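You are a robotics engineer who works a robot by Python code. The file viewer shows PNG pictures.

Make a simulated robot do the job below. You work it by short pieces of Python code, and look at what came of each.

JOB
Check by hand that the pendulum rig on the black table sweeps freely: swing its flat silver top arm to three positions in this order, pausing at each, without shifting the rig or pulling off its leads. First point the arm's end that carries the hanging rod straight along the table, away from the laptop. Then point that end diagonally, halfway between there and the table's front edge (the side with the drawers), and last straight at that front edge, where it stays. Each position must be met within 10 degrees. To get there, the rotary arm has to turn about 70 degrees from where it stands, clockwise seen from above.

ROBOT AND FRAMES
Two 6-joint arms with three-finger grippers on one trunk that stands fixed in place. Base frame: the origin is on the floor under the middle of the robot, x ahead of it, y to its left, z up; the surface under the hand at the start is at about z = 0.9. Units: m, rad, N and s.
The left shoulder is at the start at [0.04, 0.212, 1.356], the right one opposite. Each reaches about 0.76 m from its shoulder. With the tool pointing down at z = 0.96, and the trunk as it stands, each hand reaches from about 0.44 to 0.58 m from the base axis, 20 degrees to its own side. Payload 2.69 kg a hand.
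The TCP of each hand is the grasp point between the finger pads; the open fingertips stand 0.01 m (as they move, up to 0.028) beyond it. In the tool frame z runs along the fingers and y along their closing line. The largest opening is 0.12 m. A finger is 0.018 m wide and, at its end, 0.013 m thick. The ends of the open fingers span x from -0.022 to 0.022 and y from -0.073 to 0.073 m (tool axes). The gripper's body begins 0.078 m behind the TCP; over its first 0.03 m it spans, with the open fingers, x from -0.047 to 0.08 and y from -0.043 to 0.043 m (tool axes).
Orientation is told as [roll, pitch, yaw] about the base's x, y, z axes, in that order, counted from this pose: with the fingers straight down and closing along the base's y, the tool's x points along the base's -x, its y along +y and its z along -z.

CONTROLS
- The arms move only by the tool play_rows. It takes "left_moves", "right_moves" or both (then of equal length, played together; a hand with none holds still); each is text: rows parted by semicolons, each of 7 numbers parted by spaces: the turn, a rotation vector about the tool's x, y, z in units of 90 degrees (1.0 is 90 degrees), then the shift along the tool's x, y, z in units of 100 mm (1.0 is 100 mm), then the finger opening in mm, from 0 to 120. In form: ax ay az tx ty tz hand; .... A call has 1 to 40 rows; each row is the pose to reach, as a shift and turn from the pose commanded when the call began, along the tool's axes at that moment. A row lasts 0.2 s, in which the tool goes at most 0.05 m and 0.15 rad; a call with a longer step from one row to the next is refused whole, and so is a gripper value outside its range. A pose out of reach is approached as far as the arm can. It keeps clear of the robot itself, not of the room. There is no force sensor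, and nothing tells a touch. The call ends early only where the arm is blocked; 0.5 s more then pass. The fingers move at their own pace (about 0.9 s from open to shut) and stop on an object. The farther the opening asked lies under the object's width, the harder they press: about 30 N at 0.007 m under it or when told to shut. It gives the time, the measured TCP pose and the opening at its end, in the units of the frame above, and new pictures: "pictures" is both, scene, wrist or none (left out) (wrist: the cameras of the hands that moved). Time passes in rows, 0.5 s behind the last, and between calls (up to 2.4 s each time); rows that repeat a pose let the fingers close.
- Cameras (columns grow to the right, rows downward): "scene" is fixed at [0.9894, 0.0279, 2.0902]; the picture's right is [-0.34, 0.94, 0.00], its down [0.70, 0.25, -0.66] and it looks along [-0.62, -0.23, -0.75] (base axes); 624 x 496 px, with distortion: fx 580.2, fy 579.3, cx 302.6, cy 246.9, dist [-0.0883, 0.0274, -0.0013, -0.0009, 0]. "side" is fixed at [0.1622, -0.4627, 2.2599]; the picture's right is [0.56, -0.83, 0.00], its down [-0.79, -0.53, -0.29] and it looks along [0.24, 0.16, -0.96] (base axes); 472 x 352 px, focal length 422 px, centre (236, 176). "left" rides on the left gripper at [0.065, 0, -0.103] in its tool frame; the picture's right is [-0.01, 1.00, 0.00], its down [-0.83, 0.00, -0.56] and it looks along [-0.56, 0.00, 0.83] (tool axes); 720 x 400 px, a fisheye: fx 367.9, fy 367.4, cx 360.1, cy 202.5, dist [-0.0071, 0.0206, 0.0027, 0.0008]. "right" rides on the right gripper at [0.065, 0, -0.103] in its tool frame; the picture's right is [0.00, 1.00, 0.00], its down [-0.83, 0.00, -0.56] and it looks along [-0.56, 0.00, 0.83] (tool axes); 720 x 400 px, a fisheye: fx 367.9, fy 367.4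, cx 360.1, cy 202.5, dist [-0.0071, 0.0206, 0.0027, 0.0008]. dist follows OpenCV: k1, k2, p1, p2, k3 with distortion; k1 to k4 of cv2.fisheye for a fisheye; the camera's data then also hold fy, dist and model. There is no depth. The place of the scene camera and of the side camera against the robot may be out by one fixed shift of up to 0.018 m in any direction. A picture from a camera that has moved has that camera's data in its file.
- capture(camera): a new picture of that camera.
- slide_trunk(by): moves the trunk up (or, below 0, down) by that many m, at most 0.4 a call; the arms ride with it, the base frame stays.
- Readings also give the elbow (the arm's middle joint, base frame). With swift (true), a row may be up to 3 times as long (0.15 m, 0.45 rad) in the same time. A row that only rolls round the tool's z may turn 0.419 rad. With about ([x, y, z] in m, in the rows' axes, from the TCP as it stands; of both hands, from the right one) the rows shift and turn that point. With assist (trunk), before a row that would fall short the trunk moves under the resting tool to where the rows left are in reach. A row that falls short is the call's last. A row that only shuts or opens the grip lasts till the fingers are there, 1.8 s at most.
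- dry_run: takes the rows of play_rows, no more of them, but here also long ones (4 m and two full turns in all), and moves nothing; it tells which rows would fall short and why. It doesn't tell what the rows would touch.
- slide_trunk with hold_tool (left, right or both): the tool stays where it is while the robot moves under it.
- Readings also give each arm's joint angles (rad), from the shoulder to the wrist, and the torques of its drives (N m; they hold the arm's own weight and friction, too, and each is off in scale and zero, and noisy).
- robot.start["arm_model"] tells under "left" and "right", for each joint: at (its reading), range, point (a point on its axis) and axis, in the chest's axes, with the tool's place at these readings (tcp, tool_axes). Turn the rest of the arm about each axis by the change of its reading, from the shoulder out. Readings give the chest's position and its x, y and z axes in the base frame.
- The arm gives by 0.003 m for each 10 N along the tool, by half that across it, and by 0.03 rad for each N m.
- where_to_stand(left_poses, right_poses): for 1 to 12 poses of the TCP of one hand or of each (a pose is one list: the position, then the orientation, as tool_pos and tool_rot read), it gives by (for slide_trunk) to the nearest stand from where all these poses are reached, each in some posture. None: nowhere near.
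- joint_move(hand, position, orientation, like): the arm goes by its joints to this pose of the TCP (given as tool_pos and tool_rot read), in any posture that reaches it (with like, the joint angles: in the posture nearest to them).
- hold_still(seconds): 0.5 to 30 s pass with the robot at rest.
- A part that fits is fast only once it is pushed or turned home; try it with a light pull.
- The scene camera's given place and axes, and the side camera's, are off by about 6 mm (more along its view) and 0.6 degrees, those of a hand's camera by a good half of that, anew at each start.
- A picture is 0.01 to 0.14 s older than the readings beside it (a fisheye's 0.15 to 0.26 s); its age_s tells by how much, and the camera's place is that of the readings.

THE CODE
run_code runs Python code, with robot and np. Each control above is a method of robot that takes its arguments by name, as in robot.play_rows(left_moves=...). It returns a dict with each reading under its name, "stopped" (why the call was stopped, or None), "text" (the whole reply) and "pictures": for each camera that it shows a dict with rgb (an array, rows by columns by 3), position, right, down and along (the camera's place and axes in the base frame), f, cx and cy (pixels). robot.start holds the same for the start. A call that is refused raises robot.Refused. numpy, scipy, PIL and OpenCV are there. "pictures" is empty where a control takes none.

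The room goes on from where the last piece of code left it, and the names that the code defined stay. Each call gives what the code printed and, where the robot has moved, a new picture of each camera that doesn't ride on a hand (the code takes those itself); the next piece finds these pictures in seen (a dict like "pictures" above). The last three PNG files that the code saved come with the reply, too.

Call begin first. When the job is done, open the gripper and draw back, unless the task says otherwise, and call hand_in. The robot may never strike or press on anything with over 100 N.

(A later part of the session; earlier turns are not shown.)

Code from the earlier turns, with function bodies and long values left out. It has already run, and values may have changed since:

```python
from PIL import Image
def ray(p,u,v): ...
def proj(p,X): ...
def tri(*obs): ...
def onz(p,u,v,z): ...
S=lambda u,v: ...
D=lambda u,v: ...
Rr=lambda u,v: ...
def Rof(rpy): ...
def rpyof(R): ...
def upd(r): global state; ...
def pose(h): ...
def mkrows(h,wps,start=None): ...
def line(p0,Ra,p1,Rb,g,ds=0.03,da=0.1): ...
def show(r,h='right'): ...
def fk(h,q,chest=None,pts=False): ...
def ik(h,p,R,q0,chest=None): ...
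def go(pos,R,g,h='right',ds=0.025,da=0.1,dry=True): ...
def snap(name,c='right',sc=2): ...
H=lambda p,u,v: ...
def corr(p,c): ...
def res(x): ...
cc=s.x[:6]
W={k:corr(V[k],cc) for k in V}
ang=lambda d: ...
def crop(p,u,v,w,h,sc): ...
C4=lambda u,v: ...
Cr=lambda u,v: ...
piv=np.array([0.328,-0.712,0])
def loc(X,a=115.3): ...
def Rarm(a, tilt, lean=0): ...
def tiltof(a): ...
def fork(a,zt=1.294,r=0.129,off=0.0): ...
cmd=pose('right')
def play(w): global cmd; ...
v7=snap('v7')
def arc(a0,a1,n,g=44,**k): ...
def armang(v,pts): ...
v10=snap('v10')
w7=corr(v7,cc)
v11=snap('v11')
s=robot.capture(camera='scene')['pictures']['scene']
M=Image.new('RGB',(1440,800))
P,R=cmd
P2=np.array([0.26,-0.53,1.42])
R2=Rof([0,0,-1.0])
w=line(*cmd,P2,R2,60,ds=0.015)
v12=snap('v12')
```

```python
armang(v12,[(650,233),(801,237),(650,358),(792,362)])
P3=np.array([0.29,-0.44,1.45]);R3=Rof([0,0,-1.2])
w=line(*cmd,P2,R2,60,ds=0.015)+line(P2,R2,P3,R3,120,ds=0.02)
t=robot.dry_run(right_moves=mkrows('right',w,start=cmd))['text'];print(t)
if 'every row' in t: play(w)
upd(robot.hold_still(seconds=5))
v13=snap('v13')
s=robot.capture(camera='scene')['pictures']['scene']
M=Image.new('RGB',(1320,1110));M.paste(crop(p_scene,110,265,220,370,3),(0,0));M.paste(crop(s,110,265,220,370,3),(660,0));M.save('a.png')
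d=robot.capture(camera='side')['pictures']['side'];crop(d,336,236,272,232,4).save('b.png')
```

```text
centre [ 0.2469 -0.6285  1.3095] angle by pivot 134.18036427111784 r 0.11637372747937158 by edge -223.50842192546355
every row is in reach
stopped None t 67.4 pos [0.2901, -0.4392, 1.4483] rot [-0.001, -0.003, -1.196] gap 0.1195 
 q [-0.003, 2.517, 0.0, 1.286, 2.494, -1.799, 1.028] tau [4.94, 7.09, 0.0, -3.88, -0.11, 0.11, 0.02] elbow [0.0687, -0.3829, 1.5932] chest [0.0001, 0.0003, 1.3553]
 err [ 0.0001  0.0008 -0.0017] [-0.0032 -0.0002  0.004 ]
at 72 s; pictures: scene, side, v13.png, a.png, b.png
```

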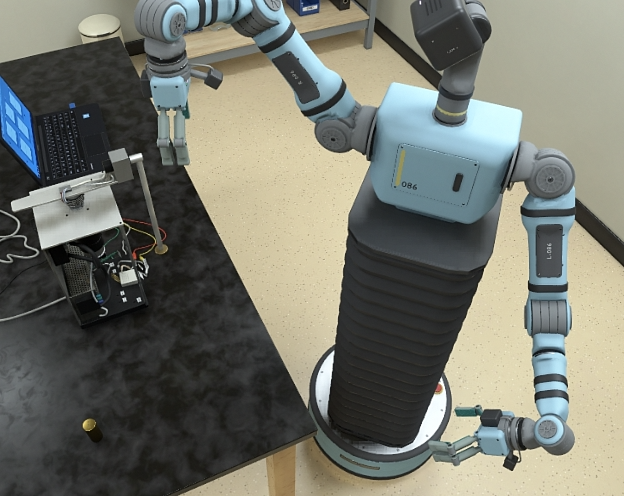

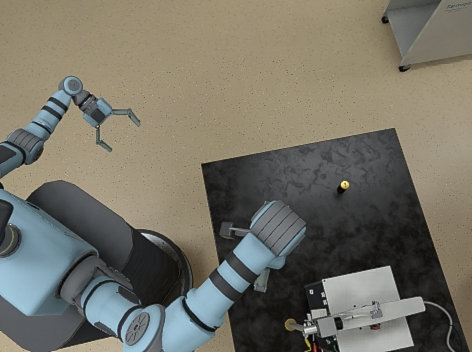

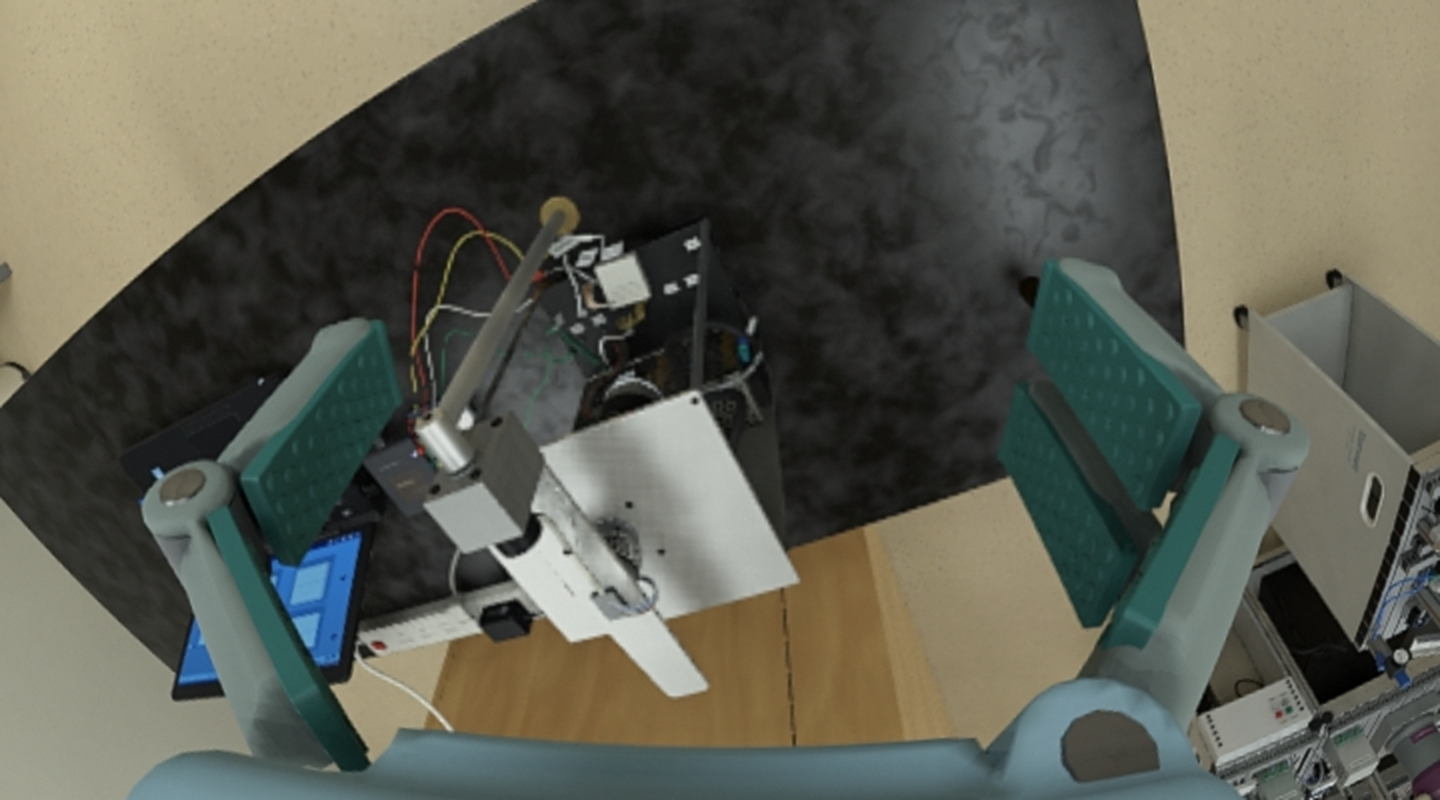

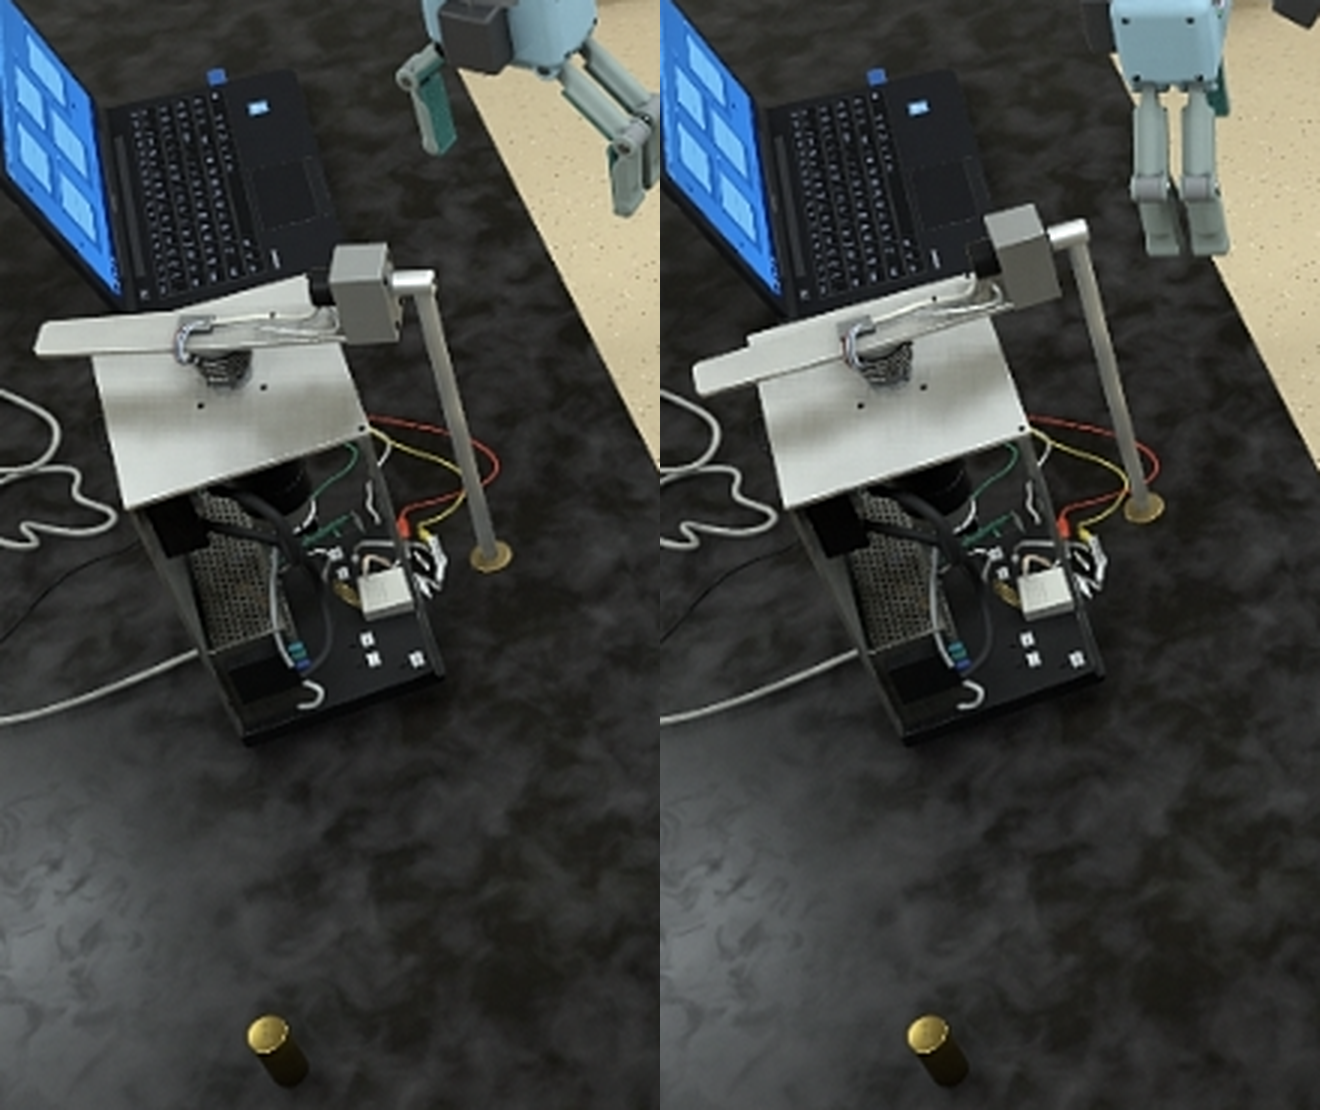

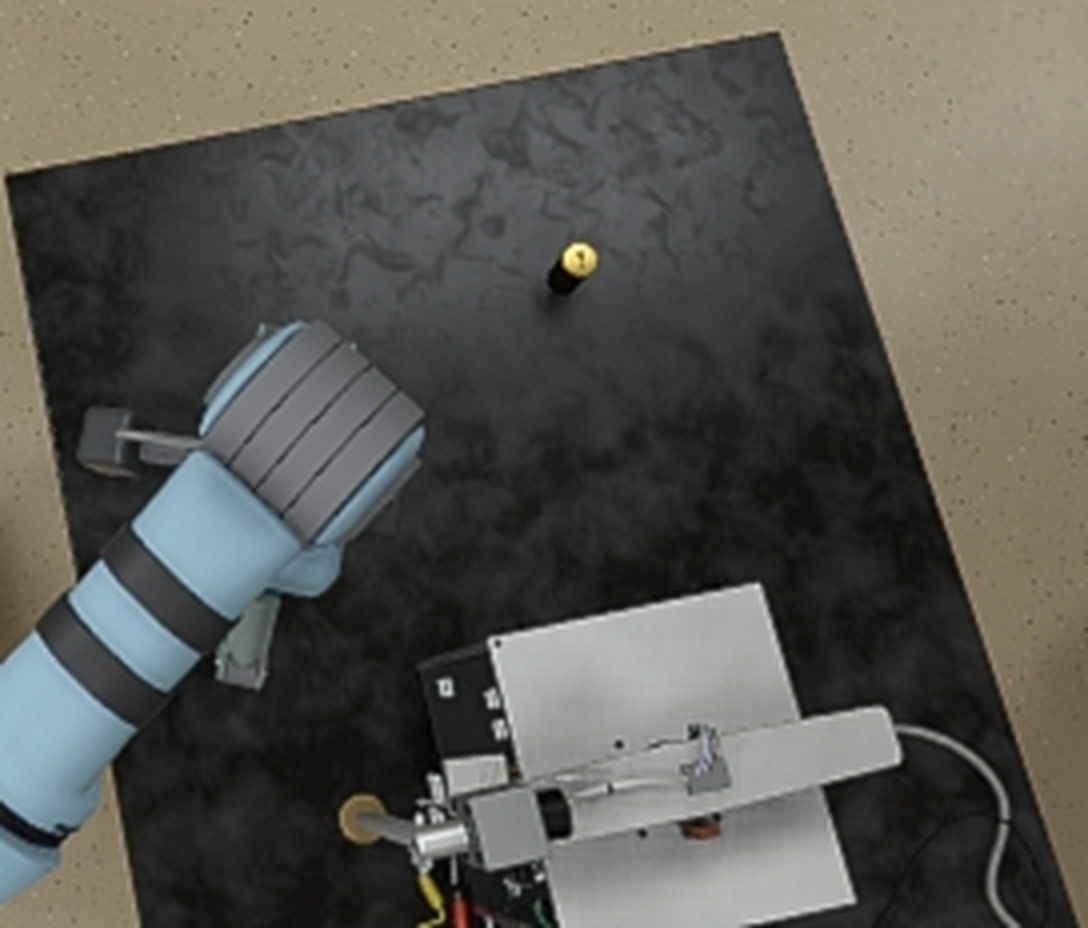

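Request:
hand_in()

```text
Handed in.
```

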